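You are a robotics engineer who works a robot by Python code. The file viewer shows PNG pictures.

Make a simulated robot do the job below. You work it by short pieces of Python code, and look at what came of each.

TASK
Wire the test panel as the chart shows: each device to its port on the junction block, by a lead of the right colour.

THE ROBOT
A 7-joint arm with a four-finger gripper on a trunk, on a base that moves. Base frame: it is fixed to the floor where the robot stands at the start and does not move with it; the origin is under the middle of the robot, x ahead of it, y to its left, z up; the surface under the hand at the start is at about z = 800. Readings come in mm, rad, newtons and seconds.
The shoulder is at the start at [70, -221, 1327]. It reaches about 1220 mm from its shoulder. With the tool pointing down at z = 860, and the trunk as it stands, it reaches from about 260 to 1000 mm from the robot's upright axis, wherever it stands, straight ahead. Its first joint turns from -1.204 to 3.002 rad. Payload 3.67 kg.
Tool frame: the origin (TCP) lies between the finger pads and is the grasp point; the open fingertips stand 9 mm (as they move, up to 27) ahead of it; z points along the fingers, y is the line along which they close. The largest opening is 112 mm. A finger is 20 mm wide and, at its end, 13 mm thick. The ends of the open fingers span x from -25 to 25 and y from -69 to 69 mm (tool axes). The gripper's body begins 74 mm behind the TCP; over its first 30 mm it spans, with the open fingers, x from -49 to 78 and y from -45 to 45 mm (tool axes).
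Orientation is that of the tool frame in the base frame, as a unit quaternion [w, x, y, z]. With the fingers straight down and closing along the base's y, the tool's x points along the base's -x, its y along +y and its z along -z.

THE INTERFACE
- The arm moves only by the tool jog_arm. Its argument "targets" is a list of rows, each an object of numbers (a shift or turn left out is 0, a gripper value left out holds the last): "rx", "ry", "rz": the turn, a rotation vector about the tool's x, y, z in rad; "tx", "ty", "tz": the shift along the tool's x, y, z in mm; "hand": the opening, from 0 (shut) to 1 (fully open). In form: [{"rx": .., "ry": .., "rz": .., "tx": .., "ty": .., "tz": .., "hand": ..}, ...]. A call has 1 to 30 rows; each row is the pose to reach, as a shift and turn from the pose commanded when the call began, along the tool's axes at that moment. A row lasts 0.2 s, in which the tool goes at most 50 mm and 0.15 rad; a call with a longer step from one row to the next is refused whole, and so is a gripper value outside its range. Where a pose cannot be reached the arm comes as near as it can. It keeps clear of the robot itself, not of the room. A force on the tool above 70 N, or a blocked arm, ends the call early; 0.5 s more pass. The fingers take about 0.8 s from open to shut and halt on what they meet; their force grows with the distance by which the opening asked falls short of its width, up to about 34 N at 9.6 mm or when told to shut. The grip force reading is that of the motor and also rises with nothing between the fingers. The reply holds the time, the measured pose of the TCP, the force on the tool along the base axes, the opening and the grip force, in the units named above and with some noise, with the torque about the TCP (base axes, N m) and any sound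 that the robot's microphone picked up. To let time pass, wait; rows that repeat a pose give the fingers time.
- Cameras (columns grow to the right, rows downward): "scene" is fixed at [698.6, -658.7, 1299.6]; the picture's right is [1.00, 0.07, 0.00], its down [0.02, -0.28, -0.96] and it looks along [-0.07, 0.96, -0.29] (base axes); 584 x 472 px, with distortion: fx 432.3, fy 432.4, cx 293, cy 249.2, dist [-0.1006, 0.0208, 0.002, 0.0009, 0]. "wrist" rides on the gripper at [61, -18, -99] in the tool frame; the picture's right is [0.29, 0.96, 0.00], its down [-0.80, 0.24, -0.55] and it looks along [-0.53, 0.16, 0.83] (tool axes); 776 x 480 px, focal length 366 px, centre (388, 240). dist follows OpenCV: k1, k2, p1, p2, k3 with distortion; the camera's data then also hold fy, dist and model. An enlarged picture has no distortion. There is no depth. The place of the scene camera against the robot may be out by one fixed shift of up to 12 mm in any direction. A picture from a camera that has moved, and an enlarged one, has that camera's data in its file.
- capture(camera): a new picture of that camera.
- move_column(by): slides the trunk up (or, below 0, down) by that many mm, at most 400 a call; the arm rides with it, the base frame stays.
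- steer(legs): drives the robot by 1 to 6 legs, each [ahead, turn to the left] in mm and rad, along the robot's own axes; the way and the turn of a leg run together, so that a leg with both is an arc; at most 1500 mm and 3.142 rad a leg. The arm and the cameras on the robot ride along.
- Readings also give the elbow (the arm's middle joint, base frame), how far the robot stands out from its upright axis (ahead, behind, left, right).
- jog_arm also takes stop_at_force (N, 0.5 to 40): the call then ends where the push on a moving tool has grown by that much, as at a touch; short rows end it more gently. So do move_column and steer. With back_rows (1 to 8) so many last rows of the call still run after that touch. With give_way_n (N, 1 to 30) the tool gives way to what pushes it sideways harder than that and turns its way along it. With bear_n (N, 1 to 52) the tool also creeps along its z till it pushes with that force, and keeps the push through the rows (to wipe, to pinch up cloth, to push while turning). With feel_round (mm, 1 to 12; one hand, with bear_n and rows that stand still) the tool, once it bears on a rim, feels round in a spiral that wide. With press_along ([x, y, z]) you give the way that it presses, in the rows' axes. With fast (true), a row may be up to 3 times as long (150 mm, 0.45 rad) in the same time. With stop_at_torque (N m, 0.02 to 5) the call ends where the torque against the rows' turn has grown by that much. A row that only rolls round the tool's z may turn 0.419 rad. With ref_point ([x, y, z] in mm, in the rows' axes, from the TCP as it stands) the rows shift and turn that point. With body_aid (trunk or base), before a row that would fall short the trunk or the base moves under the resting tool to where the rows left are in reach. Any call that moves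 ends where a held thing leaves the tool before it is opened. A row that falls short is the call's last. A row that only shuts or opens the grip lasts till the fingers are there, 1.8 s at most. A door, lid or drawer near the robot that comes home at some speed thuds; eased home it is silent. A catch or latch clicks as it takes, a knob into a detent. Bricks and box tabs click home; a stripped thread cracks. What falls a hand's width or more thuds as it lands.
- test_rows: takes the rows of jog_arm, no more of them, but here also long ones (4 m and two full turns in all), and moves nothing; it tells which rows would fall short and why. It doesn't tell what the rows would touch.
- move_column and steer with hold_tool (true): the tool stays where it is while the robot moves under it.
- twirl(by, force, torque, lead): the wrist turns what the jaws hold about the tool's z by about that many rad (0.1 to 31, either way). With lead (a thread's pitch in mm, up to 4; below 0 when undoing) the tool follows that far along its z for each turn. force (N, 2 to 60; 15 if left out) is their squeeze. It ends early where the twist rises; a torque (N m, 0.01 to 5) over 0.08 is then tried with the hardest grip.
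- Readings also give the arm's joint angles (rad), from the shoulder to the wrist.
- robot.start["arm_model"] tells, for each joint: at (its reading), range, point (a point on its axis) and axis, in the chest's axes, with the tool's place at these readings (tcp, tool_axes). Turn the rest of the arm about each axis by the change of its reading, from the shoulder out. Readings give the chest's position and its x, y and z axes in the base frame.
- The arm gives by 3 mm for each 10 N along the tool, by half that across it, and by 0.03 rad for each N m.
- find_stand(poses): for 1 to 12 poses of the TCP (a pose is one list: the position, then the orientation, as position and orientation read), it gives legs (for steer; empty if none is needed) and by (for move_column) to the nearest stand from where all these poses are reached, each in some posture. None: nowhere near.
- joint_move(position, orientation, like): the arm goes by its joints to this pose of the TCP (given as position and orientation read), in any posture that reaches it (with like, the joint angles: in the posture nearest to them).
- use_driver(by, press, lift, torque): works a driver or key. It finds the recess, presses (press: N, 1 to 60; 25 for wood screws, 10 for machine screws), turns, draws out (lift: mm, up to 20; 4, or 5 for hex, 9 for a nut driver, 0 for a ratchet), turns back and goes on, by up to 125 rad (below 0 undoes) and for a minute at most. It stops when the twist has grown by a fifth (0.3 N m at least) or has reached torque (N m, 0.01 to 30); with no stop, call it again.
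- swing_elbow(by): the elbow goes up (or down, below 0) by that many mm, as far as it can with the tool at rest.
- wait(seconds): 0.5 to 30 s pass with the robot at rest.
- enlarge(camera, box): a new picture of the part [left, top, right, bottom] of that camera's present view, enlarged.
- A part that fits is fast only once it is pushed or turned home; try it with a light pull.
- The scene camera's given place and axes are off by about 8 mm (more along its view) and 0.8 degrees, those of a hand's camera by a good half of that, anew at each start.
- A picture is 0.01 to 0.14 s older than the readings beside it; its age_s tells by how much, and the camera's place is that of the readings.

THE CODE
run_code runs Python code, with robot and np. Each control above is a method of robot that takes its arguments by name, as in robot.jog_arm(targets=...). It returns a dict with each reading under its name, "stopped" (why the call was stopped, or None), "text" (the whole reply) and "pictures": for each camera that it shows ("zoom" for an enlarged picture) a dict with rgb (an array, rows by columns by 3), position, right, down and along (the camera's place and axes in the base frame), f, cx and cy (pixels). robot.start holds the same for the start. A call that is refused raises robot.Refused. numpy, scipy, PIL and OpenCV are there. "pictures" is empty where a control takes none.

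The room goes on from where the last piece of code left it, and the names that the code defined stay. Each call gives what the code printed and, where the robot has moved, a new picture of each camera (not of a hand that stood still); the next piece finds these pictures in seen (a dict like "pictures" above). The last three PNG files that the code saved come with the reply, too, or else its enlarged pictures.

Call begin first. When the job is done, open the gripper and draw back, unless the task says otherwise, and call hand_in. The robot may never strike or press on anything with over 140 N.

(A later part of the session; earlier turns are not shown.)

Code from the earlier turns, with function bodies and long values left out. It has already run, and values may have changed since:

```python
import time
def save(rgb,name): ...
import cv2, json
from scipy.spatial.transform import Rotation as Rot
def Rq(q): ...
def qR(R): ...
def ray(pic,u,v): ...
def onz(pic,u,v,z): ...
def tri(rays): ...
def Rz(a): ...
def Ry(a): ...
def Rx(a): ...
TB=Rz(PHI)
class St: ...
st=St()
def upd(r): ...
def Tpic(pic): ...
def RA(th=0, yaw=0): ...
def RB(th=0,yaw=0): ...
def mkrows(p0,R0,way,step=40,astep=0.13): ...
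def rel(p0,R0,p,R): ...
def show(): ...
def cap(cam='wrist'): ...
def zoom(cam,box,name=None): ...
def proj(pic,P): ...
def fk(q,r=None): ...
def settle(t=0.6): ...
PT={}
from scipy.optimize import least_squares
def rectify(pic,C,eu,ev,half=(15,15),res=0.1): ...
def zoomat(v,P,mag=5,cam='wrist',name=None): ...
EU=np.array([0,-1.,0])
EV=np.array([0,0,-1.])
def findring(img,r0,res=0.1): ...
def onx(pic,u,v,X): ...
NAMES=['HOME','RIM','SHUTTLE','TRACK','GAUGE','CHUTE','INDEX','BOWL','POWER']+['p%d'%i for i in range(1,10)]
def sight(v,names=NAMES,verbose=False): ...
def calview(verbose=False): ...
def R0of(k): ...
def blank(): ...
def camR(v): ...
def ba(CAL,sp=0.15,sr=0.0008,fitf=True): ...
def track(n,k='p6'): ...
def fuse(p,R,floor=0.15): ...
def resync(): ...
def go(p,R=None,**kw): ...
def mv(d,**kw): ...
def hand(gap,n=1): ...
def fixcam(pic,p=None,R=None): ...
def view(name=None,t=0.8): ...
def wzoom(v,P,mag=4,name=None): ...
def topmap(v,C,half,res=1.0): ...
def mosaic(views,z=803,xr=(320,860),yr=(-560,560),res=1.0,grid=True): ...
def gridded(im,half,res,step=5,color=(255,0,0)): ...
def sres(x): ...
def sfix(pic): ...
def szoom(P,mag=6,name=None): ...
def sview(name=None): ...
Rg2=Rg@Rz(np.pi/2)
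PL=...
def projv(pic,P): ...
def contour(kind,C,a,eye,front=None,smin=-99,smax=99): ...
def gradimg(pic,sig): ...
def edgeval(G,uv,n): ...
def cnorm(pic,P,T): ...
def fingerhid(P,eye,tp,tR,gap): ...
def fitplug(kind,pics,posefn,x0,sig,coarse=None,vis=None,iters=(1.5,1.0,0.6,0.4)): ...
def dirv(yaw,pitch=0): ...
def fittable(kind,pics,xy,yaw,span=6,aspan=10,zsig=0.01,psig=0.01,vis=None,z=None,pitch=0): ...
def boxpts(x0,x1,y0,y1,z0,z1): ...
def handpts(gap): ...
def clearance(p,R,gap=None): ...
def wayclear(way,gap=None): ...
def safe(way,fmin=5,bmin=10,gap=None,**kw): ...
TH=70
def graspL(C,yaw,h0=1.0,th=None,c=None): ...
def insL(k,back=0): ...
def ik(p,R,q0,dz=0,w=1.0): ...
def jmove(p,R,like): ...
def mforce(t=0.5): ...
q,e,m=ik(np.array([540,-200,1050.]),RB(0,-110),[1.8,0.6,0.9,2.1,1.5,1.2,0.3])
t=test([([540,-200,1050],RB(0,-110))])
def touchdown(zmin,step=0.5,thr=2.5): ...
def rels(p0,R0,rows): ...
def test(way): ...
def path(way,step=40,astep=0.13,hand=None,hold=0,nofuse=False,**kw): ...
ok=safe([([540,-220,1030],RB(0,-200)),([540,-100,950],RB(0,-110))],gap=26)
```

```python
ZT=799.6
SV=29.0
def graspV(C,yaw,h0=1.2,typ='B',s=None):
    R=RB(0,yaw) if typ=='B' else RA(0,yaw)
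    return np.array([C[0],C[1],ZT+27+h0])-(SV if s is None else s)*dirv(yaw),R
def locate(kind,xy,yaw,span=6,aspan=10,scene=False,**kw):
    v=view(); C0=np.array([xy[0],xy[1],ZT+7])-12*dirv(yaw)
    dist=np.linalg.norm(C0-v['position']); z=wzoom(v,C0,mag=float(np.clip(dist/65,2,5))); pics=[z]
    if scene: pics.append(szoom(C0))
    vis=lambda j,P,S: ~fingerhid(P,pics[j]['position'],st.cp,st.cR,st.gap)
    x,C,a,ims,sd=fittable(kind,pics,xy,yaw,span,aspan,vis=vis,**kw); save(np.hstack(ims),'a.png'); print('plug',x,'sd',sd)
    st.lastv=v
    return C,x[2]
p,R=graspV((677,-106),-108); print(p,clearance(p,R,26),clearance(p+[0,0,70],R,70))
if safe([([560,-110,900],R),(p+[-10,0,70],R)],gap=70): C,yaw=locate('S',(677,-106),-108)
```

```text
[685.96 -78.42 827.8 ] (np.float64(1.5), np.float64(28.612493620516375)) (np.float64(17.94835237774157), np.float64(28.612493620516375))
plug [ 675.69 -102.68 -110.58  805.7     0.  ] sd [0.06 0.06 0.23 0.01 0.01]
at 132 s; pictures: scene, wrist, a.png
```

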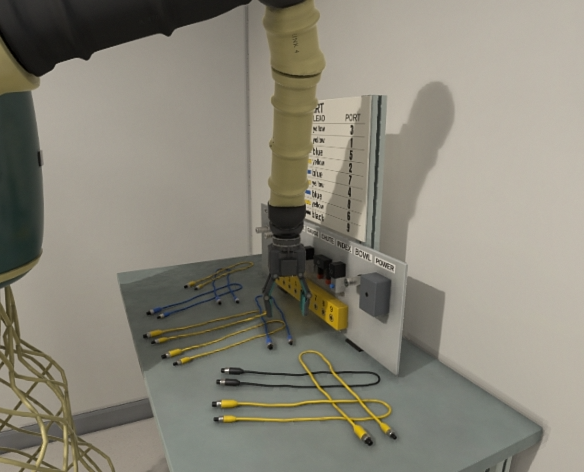

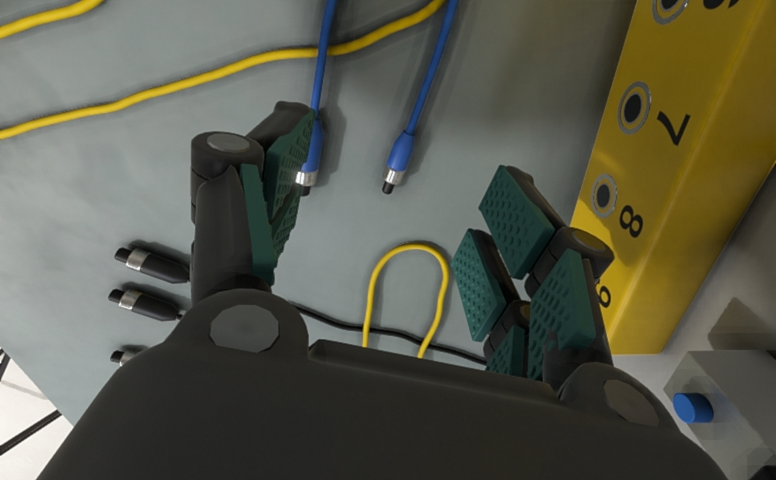

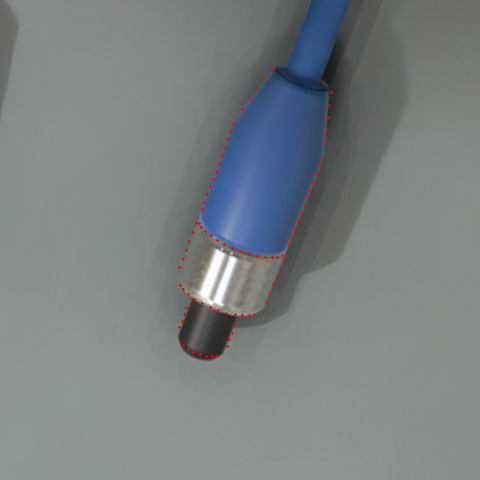

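```python
def pickV(C,yaw,kind,typ='B',gap=26,lift=30,h0=1.2,s=None):
    p,R=graspV(C,yaw,typ=typ,h0=h0,s=s)
    if not safe([(p+[0,0,35],R)],gap=gap,hold=2): return False
    c=wayclear([(p,R)]); 
    if c[1]<8: print('close',c); return False
    settle(0.5); go(p+[0,0,12],R,step=12,nofuse=True); F0=mforce(); r=go(p,R,step=3,nofuse=True); F=mforce()
    print('down F',F0,F)
    if F[2]>4: print('pressing on something'); return False
    hand(0,1); F=mforce(); print('gap',st.gap,'gf',st.r['grasp_force'],'F',F)
    if lift: mv([0,0,lift],step=10); F=mforce(); print('lifted gap',st.gap,'F',F)
    return True
pickV(C,yaw,'S')
z=szoom(st.cp+[0,0,-20],5,'a.png')
```

```text
down F [-0.16 -0.28 -0.18] [0.41 0.12 0.02]
gap 11.7 gf 33.9 F [-0.17  0.28 -0.08]
lifted gap 11.7 F [-0.05 -0.07  0.08]
at 140 s; pictures: scene, wrist, a.png
```

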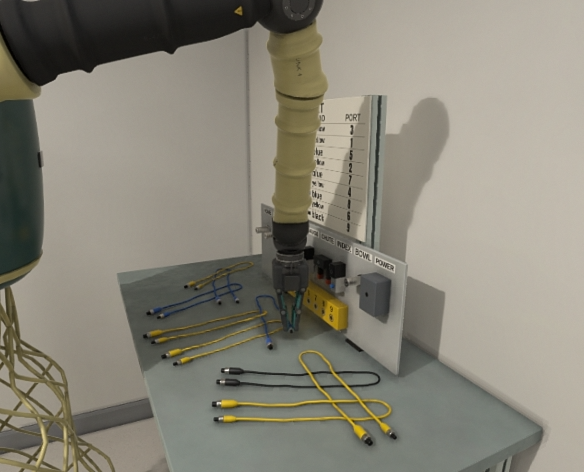

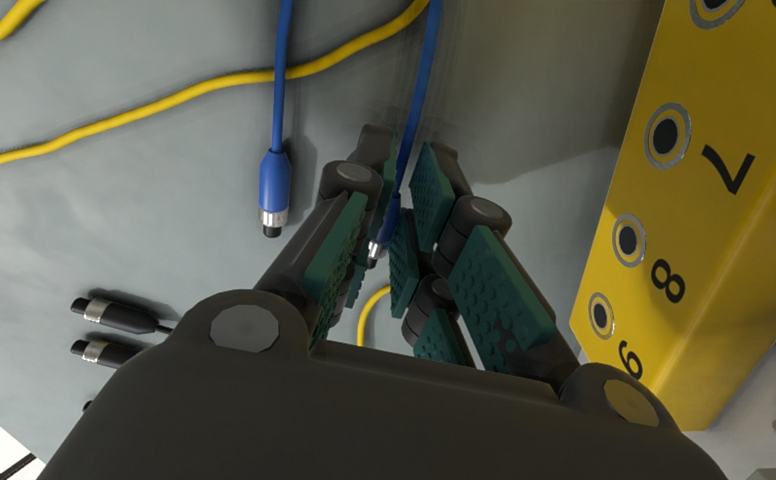

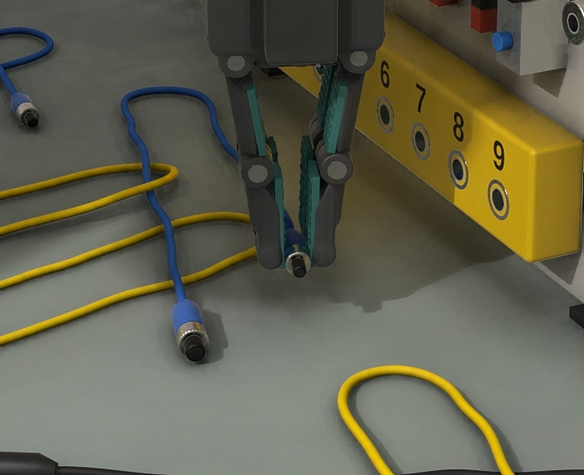

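```python
p,R=graspV((425,-135),-175)
ok=safe([(st.cp+[0,0,40],None),(p+[0,0,50],R)],step=20); show()
```

```text
p [ 454.85 -131.78  878.5 ] z [-0. -0. -1.] x [ 1.    0.09 -0.  ] F [-0.55 -0.15 -0.7 ] gap 11.7 gf 34.0 q [ 2.09 -0.4   0.01  2.31  2.52 -0.32  0.86] t 142.8
at 143 s; pictures: scene, wrist
```

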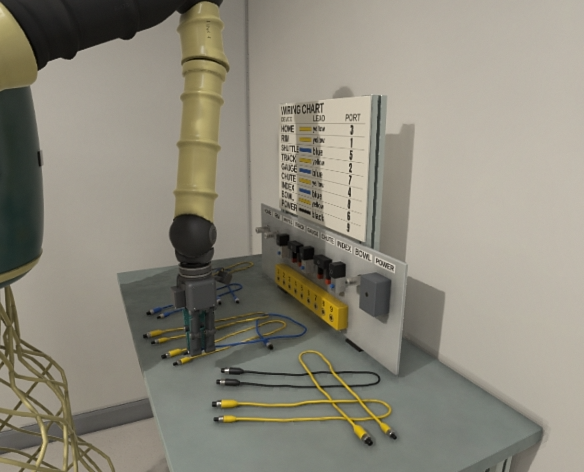

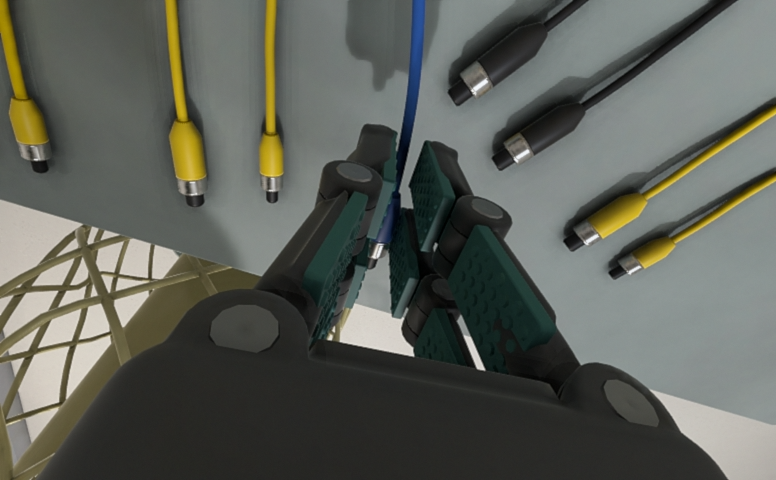

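```python
def placeV(p,R,kind,gap=24,up=50):
    go(p+[0,0,12],R,step=12,nofuse=True); F0=mforce(); go(p+[0,0,0.3],R,step=3,nofuse=True); F=mforce(); print('place F',F0,F)
    hand(gap,3); settle(0.5); mv([0,0,up],step=15)
p,R=graspV((410,-122),-175)
go(p+[0,0,50],R); placeV(p,R,'S'); show()
z=szoom([560,-50,810],2.5,'a.png')
```

```text
place F [ 0.17  0.11 -0.3 ] [-0.06  0.22  0.11]
p [ 438.39 -119.28  879.6 ] z [ 0. -0. -1.] x [1.   0.08 0.  ] F [-0.56  0.44  0.8 ] gap 24.5 gf 0.1 q [ 2.09 -0.39  0.06  2.33  2.68 -0.31  0.72] t 150.6
at 151 s; pictures: scene, wrist, a.png
```

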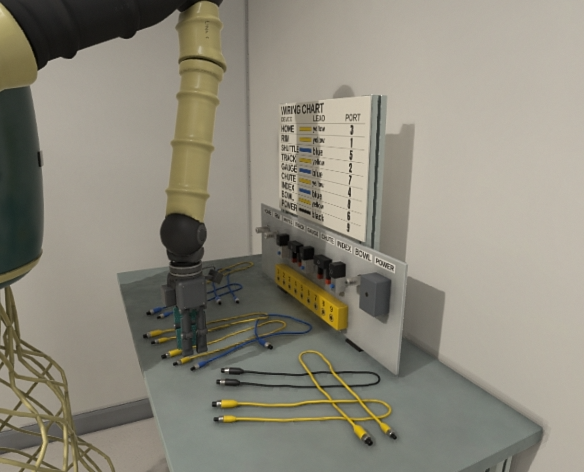

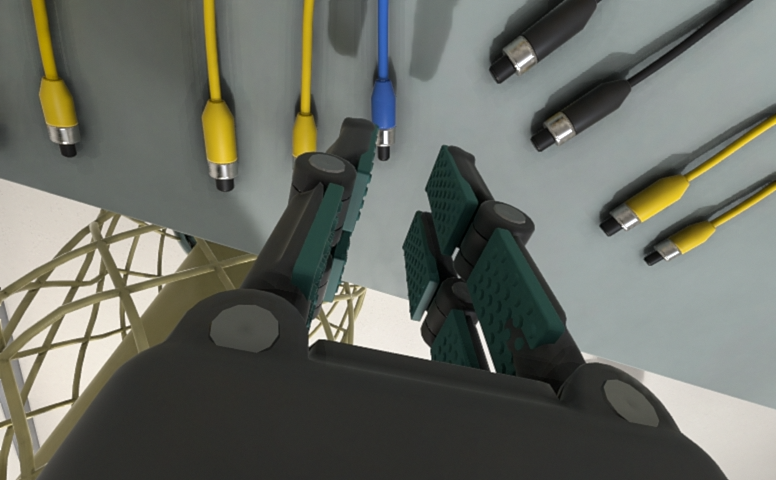

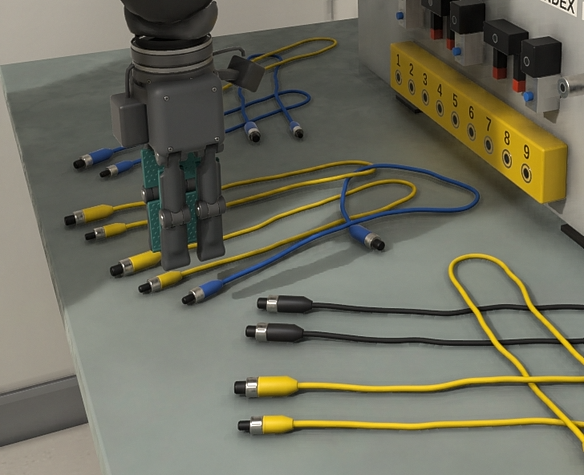

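```python
def jclear(q1):
    c=[];ps=[]
    for t in np.linspace(0,1,40):
        p,R,_=fk(st.q+(q1-st.q)*t); c.append(clearance(p,R)); ps.append(p)
    return np.min(c,0),np.min(ps,0),np.max(ps,0)
def repose(p,R,seed=None,lim=60):
    p=np.array(p,float); best=None
    seeds=[seed] if seed is not None else [[1.8,0.6,0.9,2.1,1.3,1.0,q7] for q7 in (-2,0,2)]
    for s in seeds:
        q,e,m=ik(p,R,np.array(s,float))
        if e<0.5 and (best is None or m>best[1]+0.02): best=(q,m)
    if best is None: print('no ik'); return False
    c,lo,hi=jclear(best[0]); print('repose',best[0],'clear',c,lo,hi)
    if c.min()<lim: print('TOO CLOSE'); return False
    r=jmove(p,R,best[0]); return not r['stopped']
go([500,-100,1000])
repose([560,-100,1000],RB(0,-105)); show()
p,R=graspV((623,-106),-105,s=10)
if safe([(p+[0,0,70],R)],gap=70): C,yaw=locate('L',(623,-106),-105,span=10,aspan=20); show()
```

```text
repose [1.85 0.66 0.94 2.19 1.48 1.07 0.18] clear [148.19 171.34] [ 441.77 -100.01  982.89] [ 560.    -39.36 1000.45]
p [ 559.76  -99.86 1001.3 ] z [-0.  0. -1.] x [0.25 0.97 0.  ] F [ 0.77  0.13 -0.9 ] gap 24.5 gf 0.0 q [1.86 0.65 0.92 2.19 1.49 1.05 0.17] t 155.9
plug [620.04 -98.91 -82.33 807.2    0.  ] sd [0.12 0.07 0.34 0.01 0.01]
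p [626.53 -95.22 897.1 ] z [ 0. -0. -1.] x [0.26 0.97 0.  ] F [-0.26  0.15  0.3 ] gap 70.6 gf 0.0 q [1.7  0.56 0.89 1.96 1.42 0.96 0.09] t 157.9
at 158 s; pictures: scene, wrist, a.png
```

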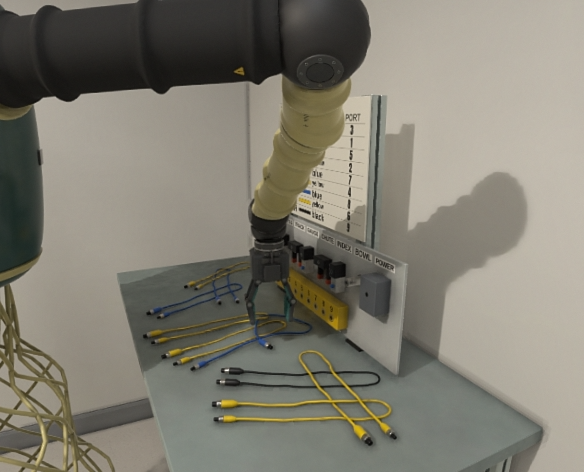

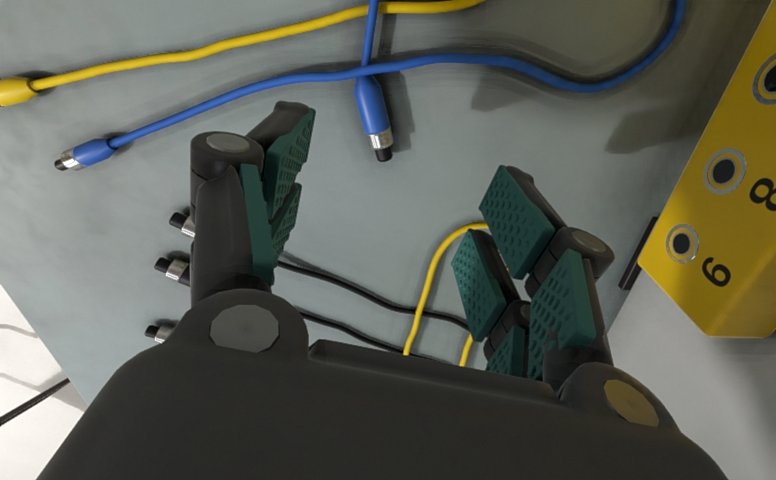

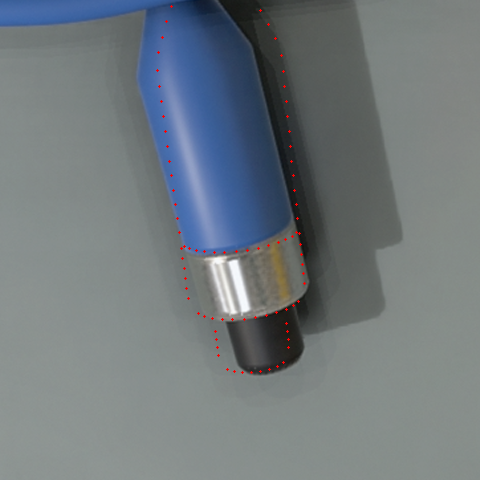

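```python
C,yaw=locate('L',(621,-99),-72,span=4,aspan=10)
if pickV(C,yaw,'L',gap=28,s=2,lift=20):
    p,R=graspV((690,-120),0,s=2)
    print(clearance(p,R,28))
    safe([(st.cp+[5,-30,10],RB(0,-55)),(p+[0,0,25],R)],step=15,astep=0.1); show()
z=szoom([640,-70,810],3,'b.png')
```

```text
plug [621.05 -98.25 -74.63 807.2    0.  ] sd [0.07 0.06 0.24 0.01 0.01]
down F [ 0.18 -0.09  0.12] [0.3  0.38 0.09]
gap 14.0 gf 34.0 F [0.23 0.13 0.2 ]
lifted gap 14.0 F [ 0.18 -0.47 -0.34]
(np.float64(1.5), np.float64(29.0))
p [ 688.52 -118.66  852.6 ] z [ 0. -0. -1.] x [-1.   -0.01 -0.  ] F [ 0.05  0.89 -0.7 ] gap 13.9 gf 33.6 q [ 1.7   0.49  0.79  1.77  1.53  0.84 -1.89] t 169.3
at 169 s; pictures: scene, wrist, a.png, b.png
```

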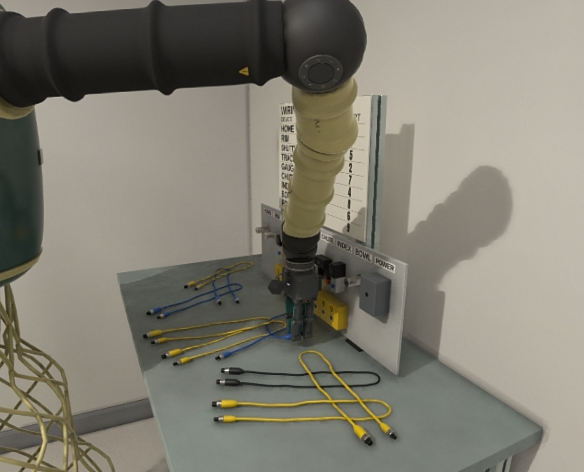

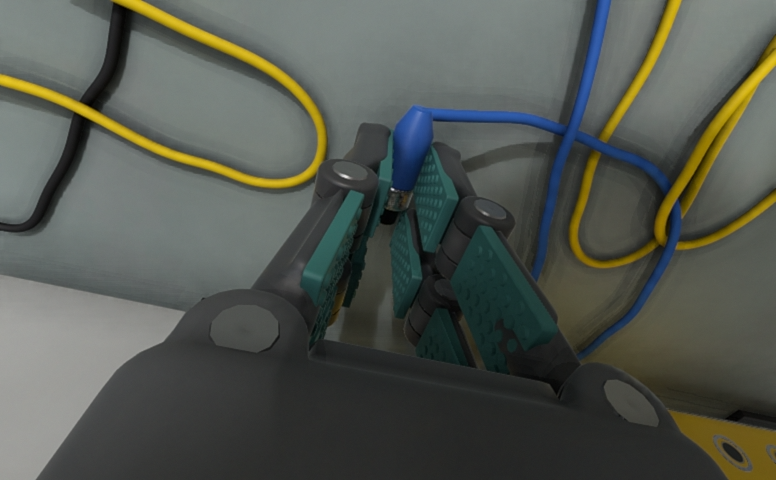

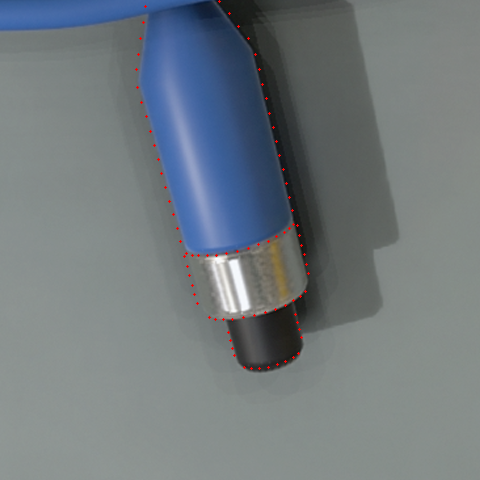

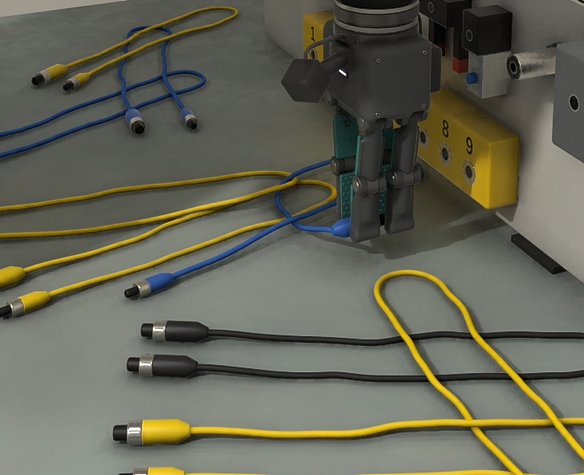

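```python
p,R=graspV((690,-120),0,s=2)
placeV(p,R,'L',gap=28,up=70)
pg,Rg=graspL((690,-120),0)
way=[([620,-120,950],RB(0,-90)),([620,-120,950],RB(0,-180)),(pg+[-10,0,60],Rg)]
if safe(way,gap=60): C,yaw=locate('L',(690,-120),0,span=6,aspan=20); show()
```

```text
place F [ 0.06 -0.14  0.07] [-0.37 -0.27 -0.67]
plug [ 689.69 -120.39    0.77  807.2     0.  ] sd [0.07 0.07 0.23 0.01 0.01]
p [ 641.8  -119.97  893.3 ] z [ 0.94 -0.01 -0.34] x [0.34 0.   0.94] F [ 1.08  0.88 -0.4 ] gap 59.5 gf 0.0 q [ 1.46  0.56  0.72  2.15 -0.23  1.59  2.29] t 184.1
at 184 s; pictures: scene, wrist, a.png
```

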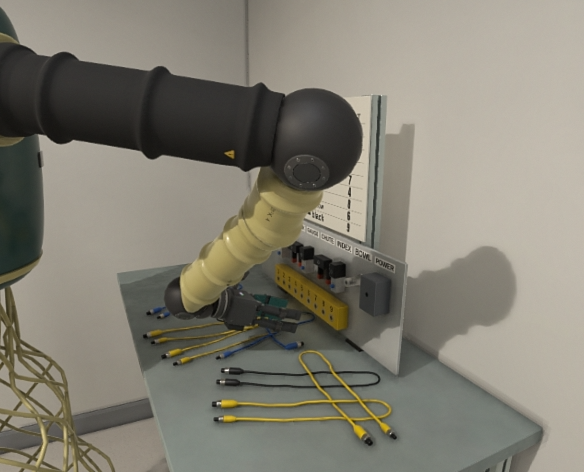

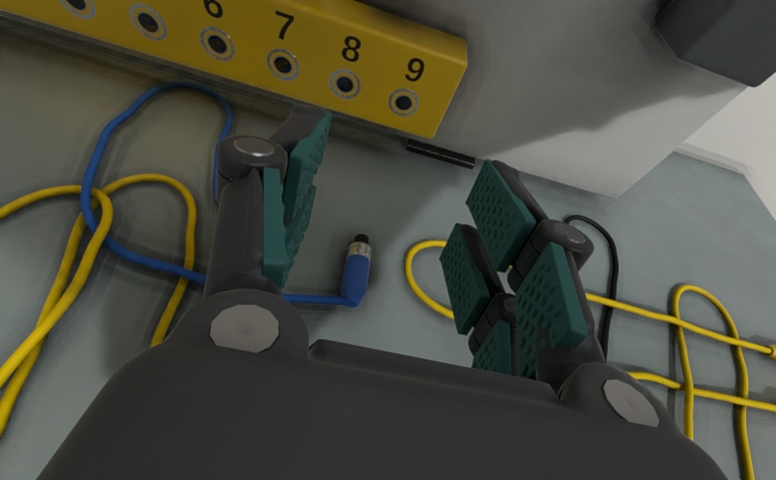

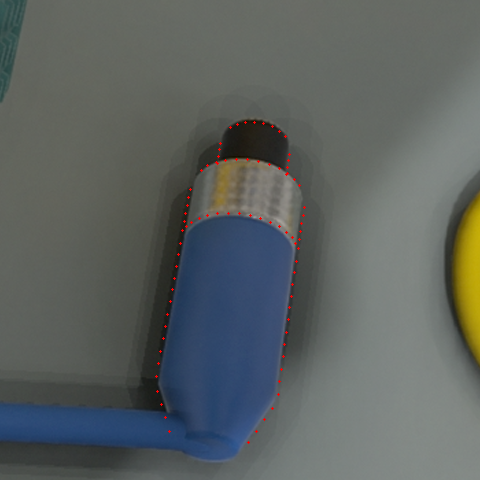

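```python
PL['L'].update(rr=7.3,rb=7.25)
pg,Rg=graspL(C,yaw)
safe([(pg+[0,0,25],Rg)],gap=28,hold=2); settle(0.5)
go(pg+[0,0,4],Rg,step=5,nofuse=True); print(pg); print(touchdown(pg[2]-3,thr=2.0))
z=szoom(C+[-20,0,15],6,'b.png')
```

```text
[ 652.65 -120.89  833.22]
[(np.float64(836.7), np.float64(837.9), np.float64(0.3)), (np.float64(836.2), np.float64(835.9), np.float64(0.6)), (np.float64(835.7), np.float64(834.9), np.float64(0.4)), (np.float64(835.2), np.float64(834.7), np.float64(0.8)), (np.float64(834.7), np.float64(834.7), np.float64(0.7)), (np.float64(834.2), np.float64(833.8), np.float64(0.8)), (np.float64(833.7), np.float64(833.9), np.float64(1.1)), (np.float64(833.2), np.float64(833.0), np.float64(2.0)), (np.float64(832.7), np.float64(833.0), np.float64(1.8)), (np.float64(832.2), np.float64(832.9), np.float64(5.0))]
at 196 s; pictures: scene, wrist, b.png
```

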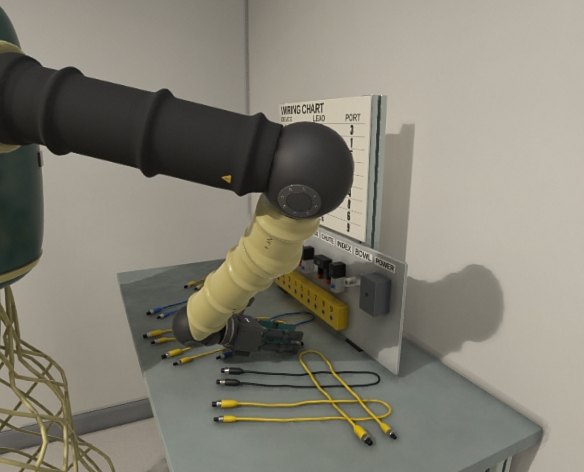

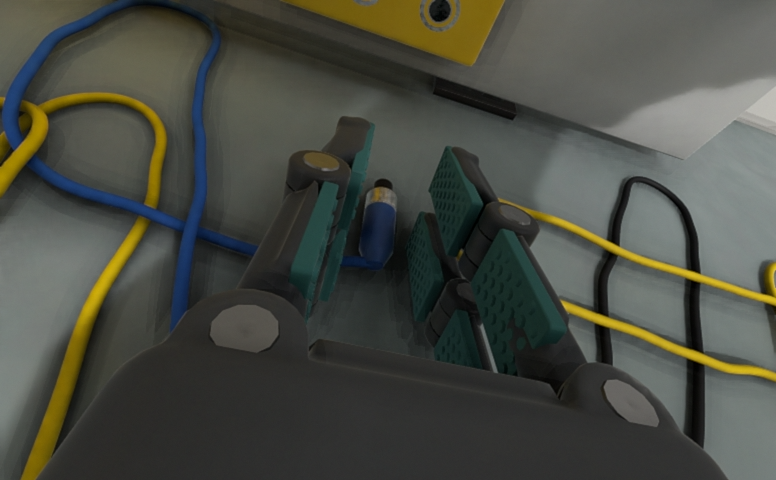

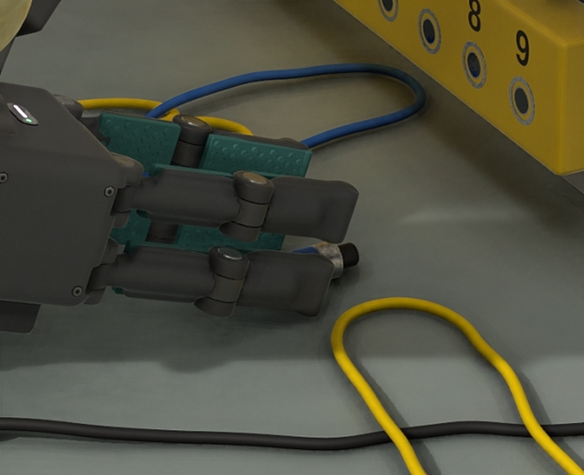

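```python
mv([0,0,1.2],nofuse=True); hand(0); print(mforce(),st.gap,st.r['grasp_force'])
def inhand(kind,Cl,al,scene=True,sig=(3,0.4,3,1.5,6),span=3,name='a.png',dcam=None,t=0.8):
    # Cl, al: expected ring front and axis in the tool frame
    v=view(t=t); 
    if dcam is not None: v=fixcam(v,st.cp+dcam,st.cR)
    tp,tR=v['tp'],v['tR']; C0=tp+tR@Cl; a0=tR@al; u=tR[:,1]; w=np.cross(a0,u); w/=np.linalg.norm(w); w*=np.sign(w[2]); u=np.cross(w,a0)
    pics=[wzoom(v,C0-4*a0,3.5)]
    if scene: pics.append(szoom(C0))
    def pf(x):
        a=a0+np.radians(x[3])*u+np.radians(x[4])*w; return C0+x[0]*a0+x[1]*u+x[2]*w,a/np.linalg.norm(a)
    vis=lambda j,P,S: ~fingerhid(P,pics[j]['position'],tp,tR,st.gap)
    co=[np.array([a,b,c,0,d]) for a in np.arange(-span,span+.1,1) for b in (-1,0,1) for c in (np.arange(-span,span+.1,1) if scene else [0]) for d in ((-6,-3,0,3,6) if scene else [0])]
    x,C,a,ims,sd=fitplug(kind,pics,pf,np.zeros(5),sig,coarse=co,vis=vis); save(np.hstack(ims),name)
    print('inhand d(along,left,up,yaw,pitch)',x,'sd',sd)
    return tR.T@(C-tp),tR.T@a
Cl=st.cR.T@(C-st.cp); al=st.cR.T@dirv(yaw); print(Cl,al)
mv([0,0,25],step=8); print(mforce(),st.gap)
Cl,al=inhand('L',Cl,al,sig=(3,1,3,1.5,6)); print(Cl,al)
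```

```text
[ 0.46 -0.26  0.99] 13.9 34.2
[-11.98   0.    43.77] [0.34 0.   0.94]
[ 0.3   0.26 -0.16] 13.9
inhand d(along,left,up,yaw,pitch) [-1.25  0.3   0.41  0.81 -0.03] sd [0.13 0.12 0.12 0.37 0.87]
[-12.02  -0.3   42.46] [ 0.34 -0.01  0.94]
at 200 s; pictures: scene, wrist, a.png
```

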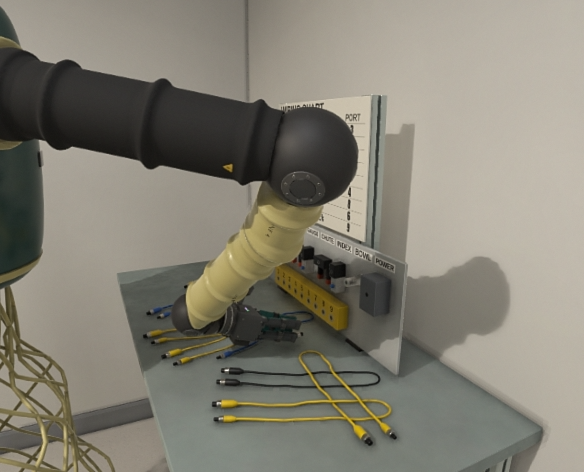

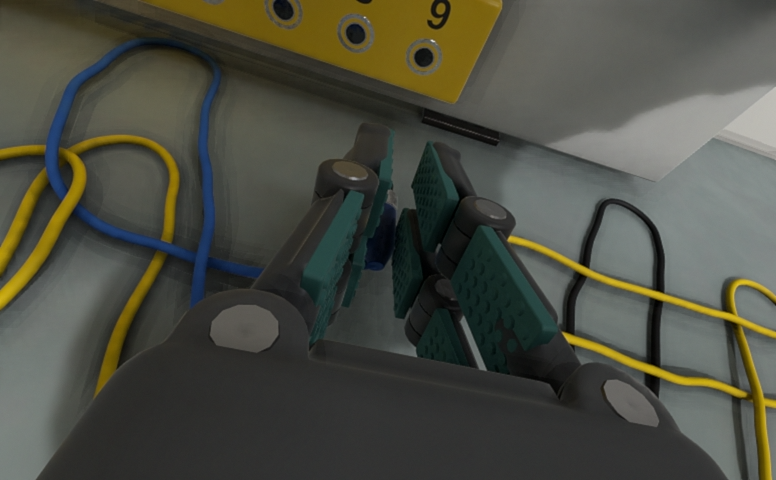

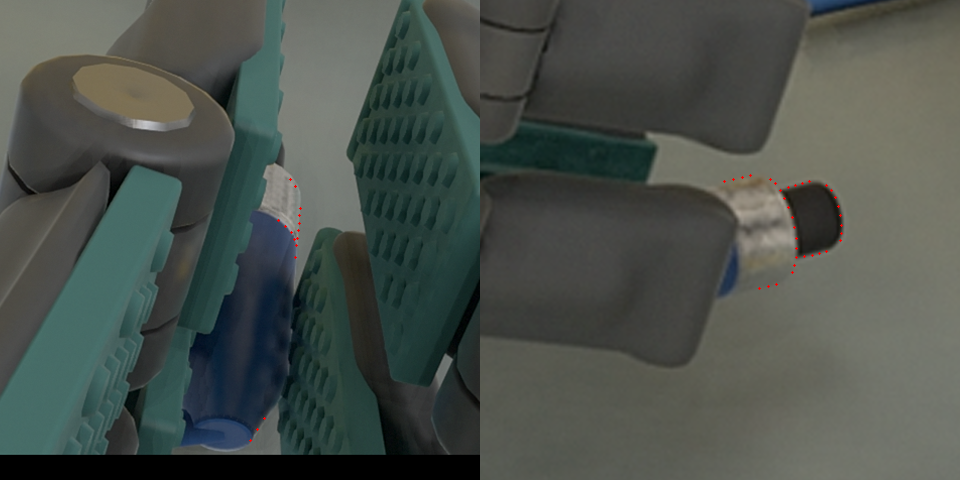

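```python
def fingerhid(P,eye,tp,tR,gap):
    Pl=(P-tp)@tR; el=(eye-tp)@tR; t=np.linspace(0.012,1,160)[None,:,None]
    d=el-Pl; d=d/np.linalg.norm(d,axis=1,keepdims=True)*160; Q=Pl[:,None]+d[:,None]*t
    x,y,z=np.abs(Q[...,0]),np.abs(Q[...,1]),Q[...,2]; g=gap/2
    same=np.sign(Q[...,1])==np.sign(el[1])
    dist=(x>4.3)&(x<26)&(y>np.where(same,g-0.6,g+0.8))&(y<g+14)&(z>-20)&(z<27.5)
    yc=g+13+(30-g-13)*np.clip((-25-z)/57,0,1)
    prox=(x>3.5)&(x<26)&(np.abs(y-yc)<9.5)&(z<=-17)&(z>-85)
    body=(Q[...,0]>-49)&(Q[...,0]<30)&(y<42)&(z<-74)
    return (dist|prox|body).any(1)
NRM=dirv(-0.24)
def aim(k,Cl,al,back,R0):
    a=R0@al; w=np.cross(a,NRM); R=Rot.from_rotvec(w/max(np.linalg.norm(w),1e-9)*np.arcsin(min(1,np.linalg.norm(w)))).as_matrix()@R0
    return PT[k]-back*NRM-R@Cl,R
def ringsolve(v,names,verbose=True):
    obs=[]
    for k in names:
        u,w=proj(v,PT[k])
        if not(12<u<764 and 12<w<340): continue
        ring=PT[k]+R0of(k)*np.array([[0,np.cos(t),np.sin(t)] for t in np.linspace(0,6.28,8,endpoint=False)])
        if fingerhid(ring,v['position'],v['tp'],v['tR'],st.gap).sum()>1: continue
        z=wzoom(v,PT[k],4); c,r,rms,s=findring(rectify(z,PT[k],EU,EV,half=(11,11)),R0of(k))
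        ok=rms<0.15 and abs(r-R0of(k))<0.35 and s>0.3
        if verbose: print('  ring',k,c,round(r,2),round(rms,2),ok)
        if ok:
            d=PT[k]+c[0]*EU+c[1]*EV-v['position']; obs.append((k,d/np.linalg.norm(d)))
    def res(x):
        out=[x[:3]/1.0,x[3:]/1.5]; Re=Rot.from_rotvec(x[3:]*1e-3).as_matrix()
        for k,d in obs:
            e=PT[k]-(v['tp']+x[:3]+Re@(v['position']-v['tp'])); out.append(np.cross(Re@d,e)/0.08)
        return np.concatenate(out)
    f=least_squares(res,np.zeros(6),loss='soft_l1',f_scale=2); sd=np.sqrt(np.diag(np.linalg.inv(f.jac.T@f.jac)))
    if verbose: print('  pose corr',f.x,'sd',sd,'n',len(obs))
    return f.x,len(obs)
def near(k,n=5): return sorted(NAMES,key=lambda j:np.linalg.norm(PT[j]-PT[k]))[:n]
def relocalise(k,n=5):
    v=view(); x,m=ringsolve(v,near(k,n))
    if m: st.cp=st.cp+x[:3]; st.cR=Rot.from_rotvec(x[3:]*1e-3).as_matrix()@st.cR; st.n=20
    return m
al0=al.copy(); al0[1]=0; al0/=np.linalg.norm(al0)
p,R=aim('p8',Cl,al0,14.3,RA(TH,-0.24))
if safe([(p+[-25,0,0],R),(p,R)],step=15): 
    relocalise('p8'); Cl,al=inhand('L',Cl,al0,sig=(2,0.5,2,1,3),span=2,t=0); print(Cl,al, st.cp+st.cR@Cl-PT['p8'], st.cR@al)
```

```text
ring p6 [0.15 0.44] 5.13 0.07 True
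  ring p5 [0.13 0.51] 5.15 0.07 True
  pose corr [ 0.04  0.17  0.39  0.29 -0.05 -0.14] sd [0.4  0.22 0.39 1.4  1.5  1.4 ] n 2
inhand d(along,left,up,yaw,pitch) [0.38 0.15 0.28 1.5  0.42] sd [0.12 0.1  0.11 0.29 0.76]
[-11.62  -0.46  42.72] [ 0.35 -0.03  0.94] [-13.83   0.25   0.61] [1.   0.02 0.01]
at 203 s; pictures: scene, wrist, a.png
```

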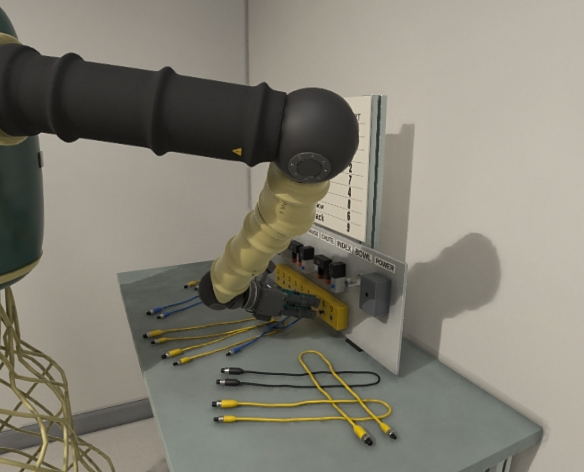

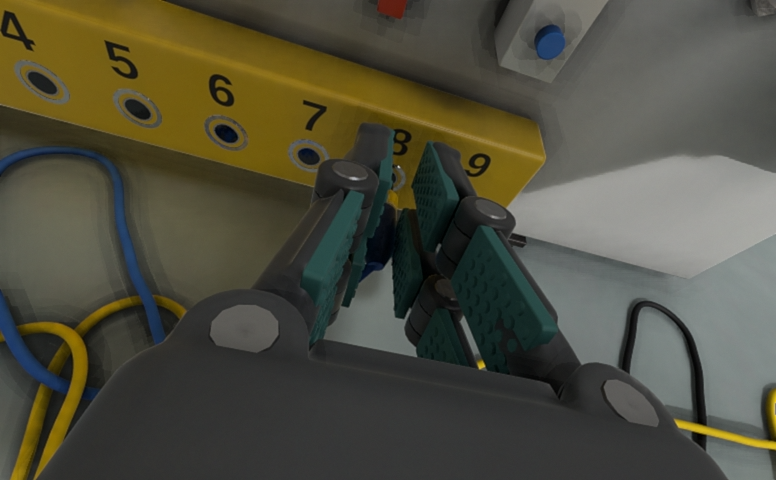

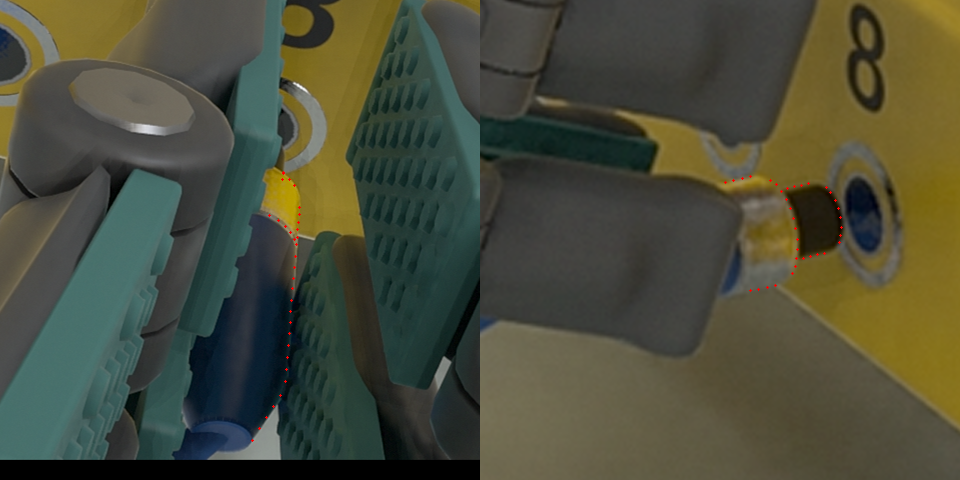

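```python
def sound(r):
    return [l for l in r['text'].split('\n') if any(w in l.lower() for w in ('sound','click','hear','micro','thud'))]
def tipoff(k,kind):
    return st.cp+st.cR@(Cl+al*PL[kind]['ln'])-PT[k]
def feed(k,steps,fmax=12,F0=None):
    if F0 is None: F0=mforce(0.6)
    for d in steps:
        r=mv(NRM*d,nofuse=True); s=sound(r); F=mforce(0.5)-F0; s+=sound(st.r)
        print('  ring gap %.1f'%((PT[k]-st.cp-st.cR@Cl)@NRM),'F',F,'gap',st.gap,s)
        if r['stopped'] or -F[0]>fmax or np.hypot(F[1],F[2])>10: break
    return F0
o=tipoff('p8','L'); o-=(o@NRM)*NRM; print(o); mv(-o,nofuse=True)
F0=feed('p8',[3,1.5,1,1,1,1,1,1,1,1,1],fmax=8)
z=szoom(PT['p8'],6,'b.png')
```

```text
[0.   0.41 0.67]
  ring gap 10.8 F [ 0.19  0.12 -0.14] gap 13.9 []
  ring gap 9.3 F [ 0.59 -0.16  0.23] gap 13.9 []
  ring gap 8.3 F [0.01 0.14 0.26] gap 13.9 []
  ring gap 7.3 F [-0.64  0.28  0.94] gap 13.9 []
  ring gap 6.3 F [-1.85  1.47  1.08] gap 13.9 []
  ring gap 5.3 F [-2.7   0.55  0.78] gap 13.9 []
  ring gap 4.3 F [-3.58  0.86  0.92] gap 13.9 []
  ring gap 3.3 F [-4.4   0.48  1.13] gap 13.9 []
  ring gap 2.3 F [-6.09 -0.33  1.49] gap 13.9 []
  ring gap 1.3 F [-6.41  0.91  0.94] gap 13.9 []
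  ring gap 0.3 F [-8.65  0.7   1.56] gap 13.9 []
at 215 s; pictures: scene, wrist, b.png
```

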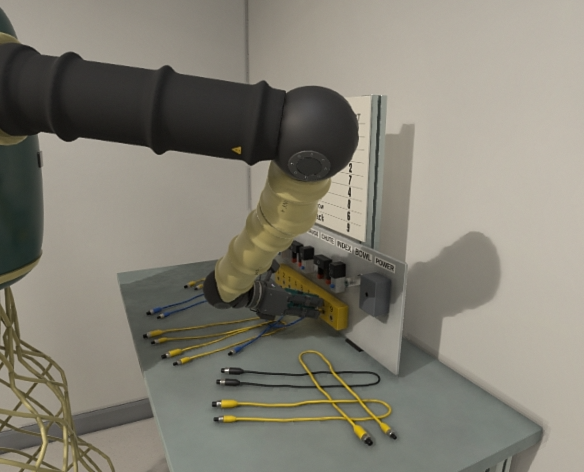

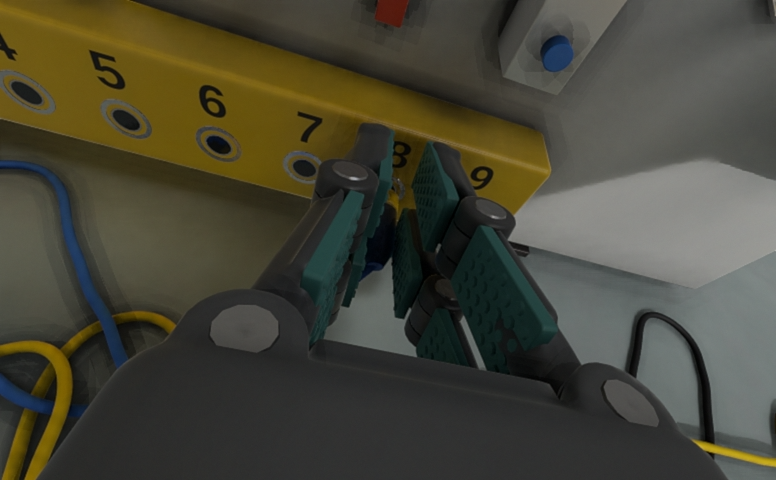

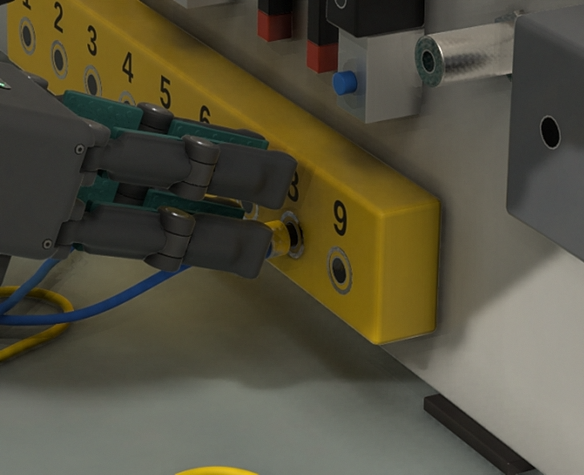

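```python
def depth(k,kind,g0=2,name='b.png',fing=True,wrist=False):
    pics=[szoom(PT[k]-8*NRM)]
    if wrist:
        v=view(t=0); pics.append(wzoom(v,PT[k]-8*NRM,4))
    u=np.cross([0,0,1],NRM); w=np.array([0,0,1.])
    def pf(x):
        a=NRM+np.radians(x[3])*u+np.radians(x[4])*w; a/=np.linalg.norm(a); return PT[k]+x[1]*u+x[2]*w-x[0]*a,a
    def vis(j,P,S):
        m=(P-PT[k])@NRM<-0.2
        return m&~fingerhid(P,pics[j]['position'],st.p,st.R,st.gap) if fing else m
    co=[np.array([a,0,0,0,0]) for a in np.arange(-g0,8-g0,0.5)]
    x,C,a,ims,sd=fitplug(kind,pics,pf,[g0,0,0,0,0],[5,0.05,0.3,0.3,1.5],coarse=co,vis=vis)
    if name: save(np.hstack(ims),name)
    print('true gap',x,'sd',sd); return x,ims
depth('p8','L',name='a.png')
feed('p8',[1,1,1,1,1],fmax=18,F0=F0)
depth('p8','L');
```

```text
true gap [ 4.29 -0.   -0.12  0.02  0.87] sd [0.16 0.05 0.19 0.3  1.26]
  ring gap -0.7 F [-9.37 -0.02  3.3 ] gap 13.9 []
  ring gap -1.7 F [-10.01  -0.13   1.51] gap 13.9 []
  ring gap -2.7 F [-11.02   0.89   1.18] gap 13.9 []
  ring gap -3.7 F [-8.4   0.14  0.72] gap 13.9 []
  ring gap -4.7 F [-8.54  0.6   0.91] gap 13.9 ['heard: snap']
true gap [ 8.03  0.    0.04 -0.   -0.09] sd [0.45 0.05 0.18 0.3  1.38]
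at 219 s; pictures: scene, wrist, a.png, b.png
```

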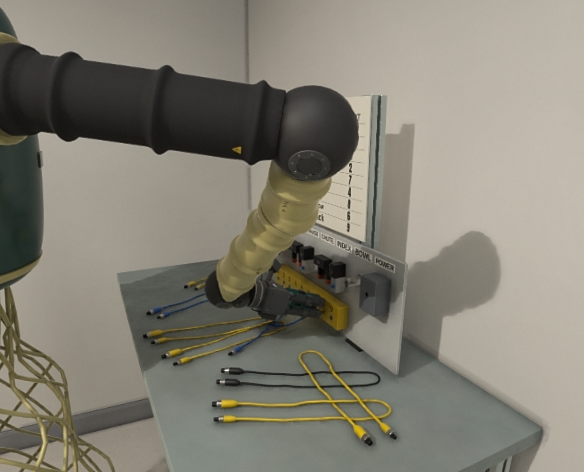

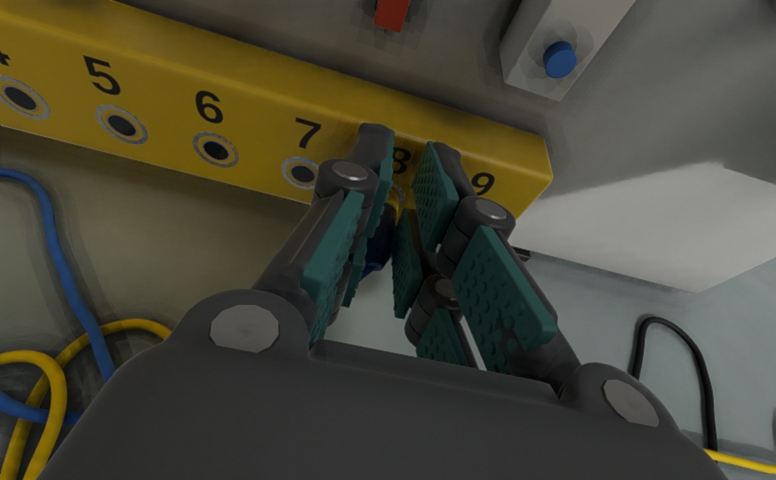

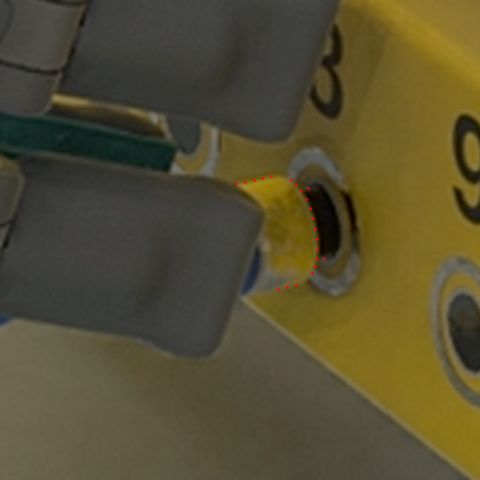

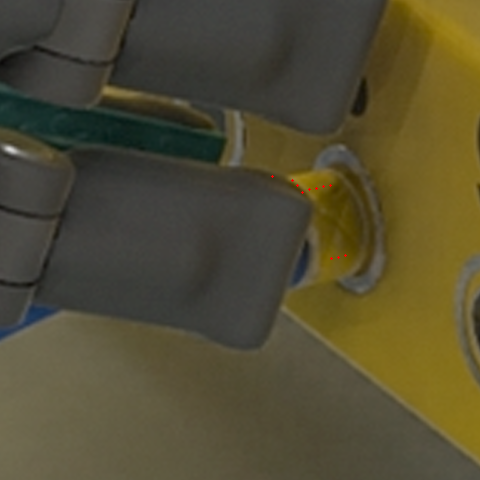

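```python
feed('p8',[1,1],fmax=16,F0=F0)
feed('p8',[-2,-2,-1,-1,-0.7],fmax=16,F0=F0)
z=szoom(PT['p8'],6,'b.png')
```

```text
ring gap -5.7 F [-8.47  0.67  0.94] gap 13.9 []
  ring gap -6.7 F [-10.28   0.51   1.06] gap 13.9 []
  ring gap -4.7 F [-7.82  1.83 -0.09] gap 13.9 []
  ring gap -2.7 F [-2.98  2.18  2.99] gap 13.9 []
  ring gap -1.7 F [-0.24  1.81  0.83] gap 13.9 []
  ring gap -0.7 F [0.05 1.59 1.16] gap 13.9 []
  ring gap 0.0 F [2.42 2.11 0.94] gap 13.9 []
at 225 s; pictures: scene, wrist, b.png
```

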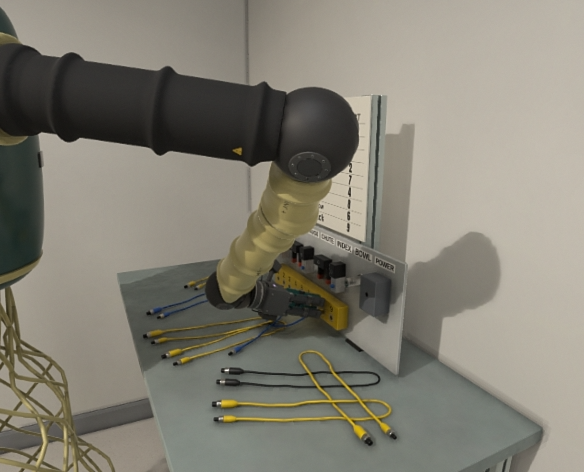

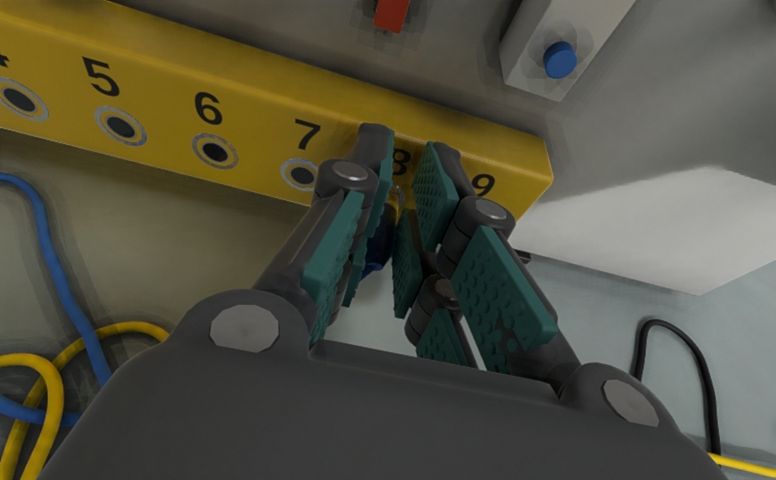

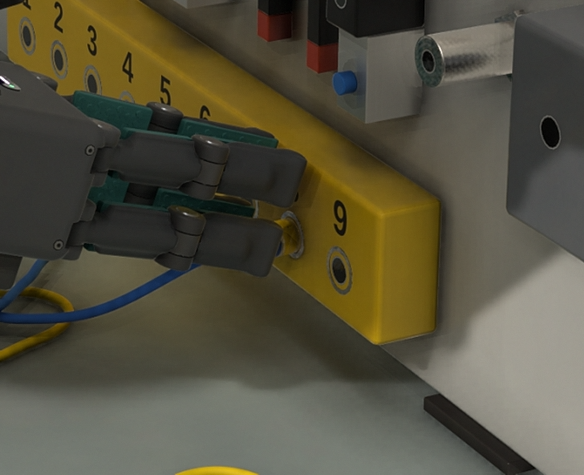

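```python
feed('p8',[-1.2],F0=F0)
za=szoom(PT['p8'],6)
feed('p8',[3,3,2,1],fmax=13,F0=F0)
zb=szoom(PT['p8'],6)
feed('p8',[-3,-3],fmax=20,F0=F0)
hand(26,3); print(mforce()-F0)
mv([-25,0,12],step=8,nofuse=True); mv([-25,0,30],step=15)
zc=szoom(PT['p8'],6)
def crop(z,P,h=100,k=2):
    c=projv(z,np.array(P,float)); M=np.array([[k,0,h*k-k*c[0]],[0,k,h*k-k*c[1]]],float); return cv2.warpAffine(np.ascontiguousarray(z['rgb']).astype(np.uint8),M,(2*h*k,2*h*k),flags=cv2.INTER_CUBIC)
save(np.hstack([crop(z,PT['p8']-10*NRM) for z in (za,zb,zc)]),'b.png')
```

```text
ring gap 1.2 F [4.93 1.72 1.03] gap 13.9 []
  ring gap -1.8 F [0.82 1.08 1.61] gap 13.9 []
  ring gap -4.8 F [-6.24  1.89  1.92] gap 13.9 []
  ring gap -6.8 F [-11.17   1.85   1.92] gap 13.9 []
  ring gap -7.8 F [-10.93   1.63   2.09] gap 13.9 []
  ring gap -4.8 F [-6.72  2.09  1.05] gap 13.9 []
  ring gap -1.8 F [-0.24  1.39  0.78] gap 13.9 []
[0.77 0.27 0.41]
at 235 s; pictures: scene, wrist, b.png
```

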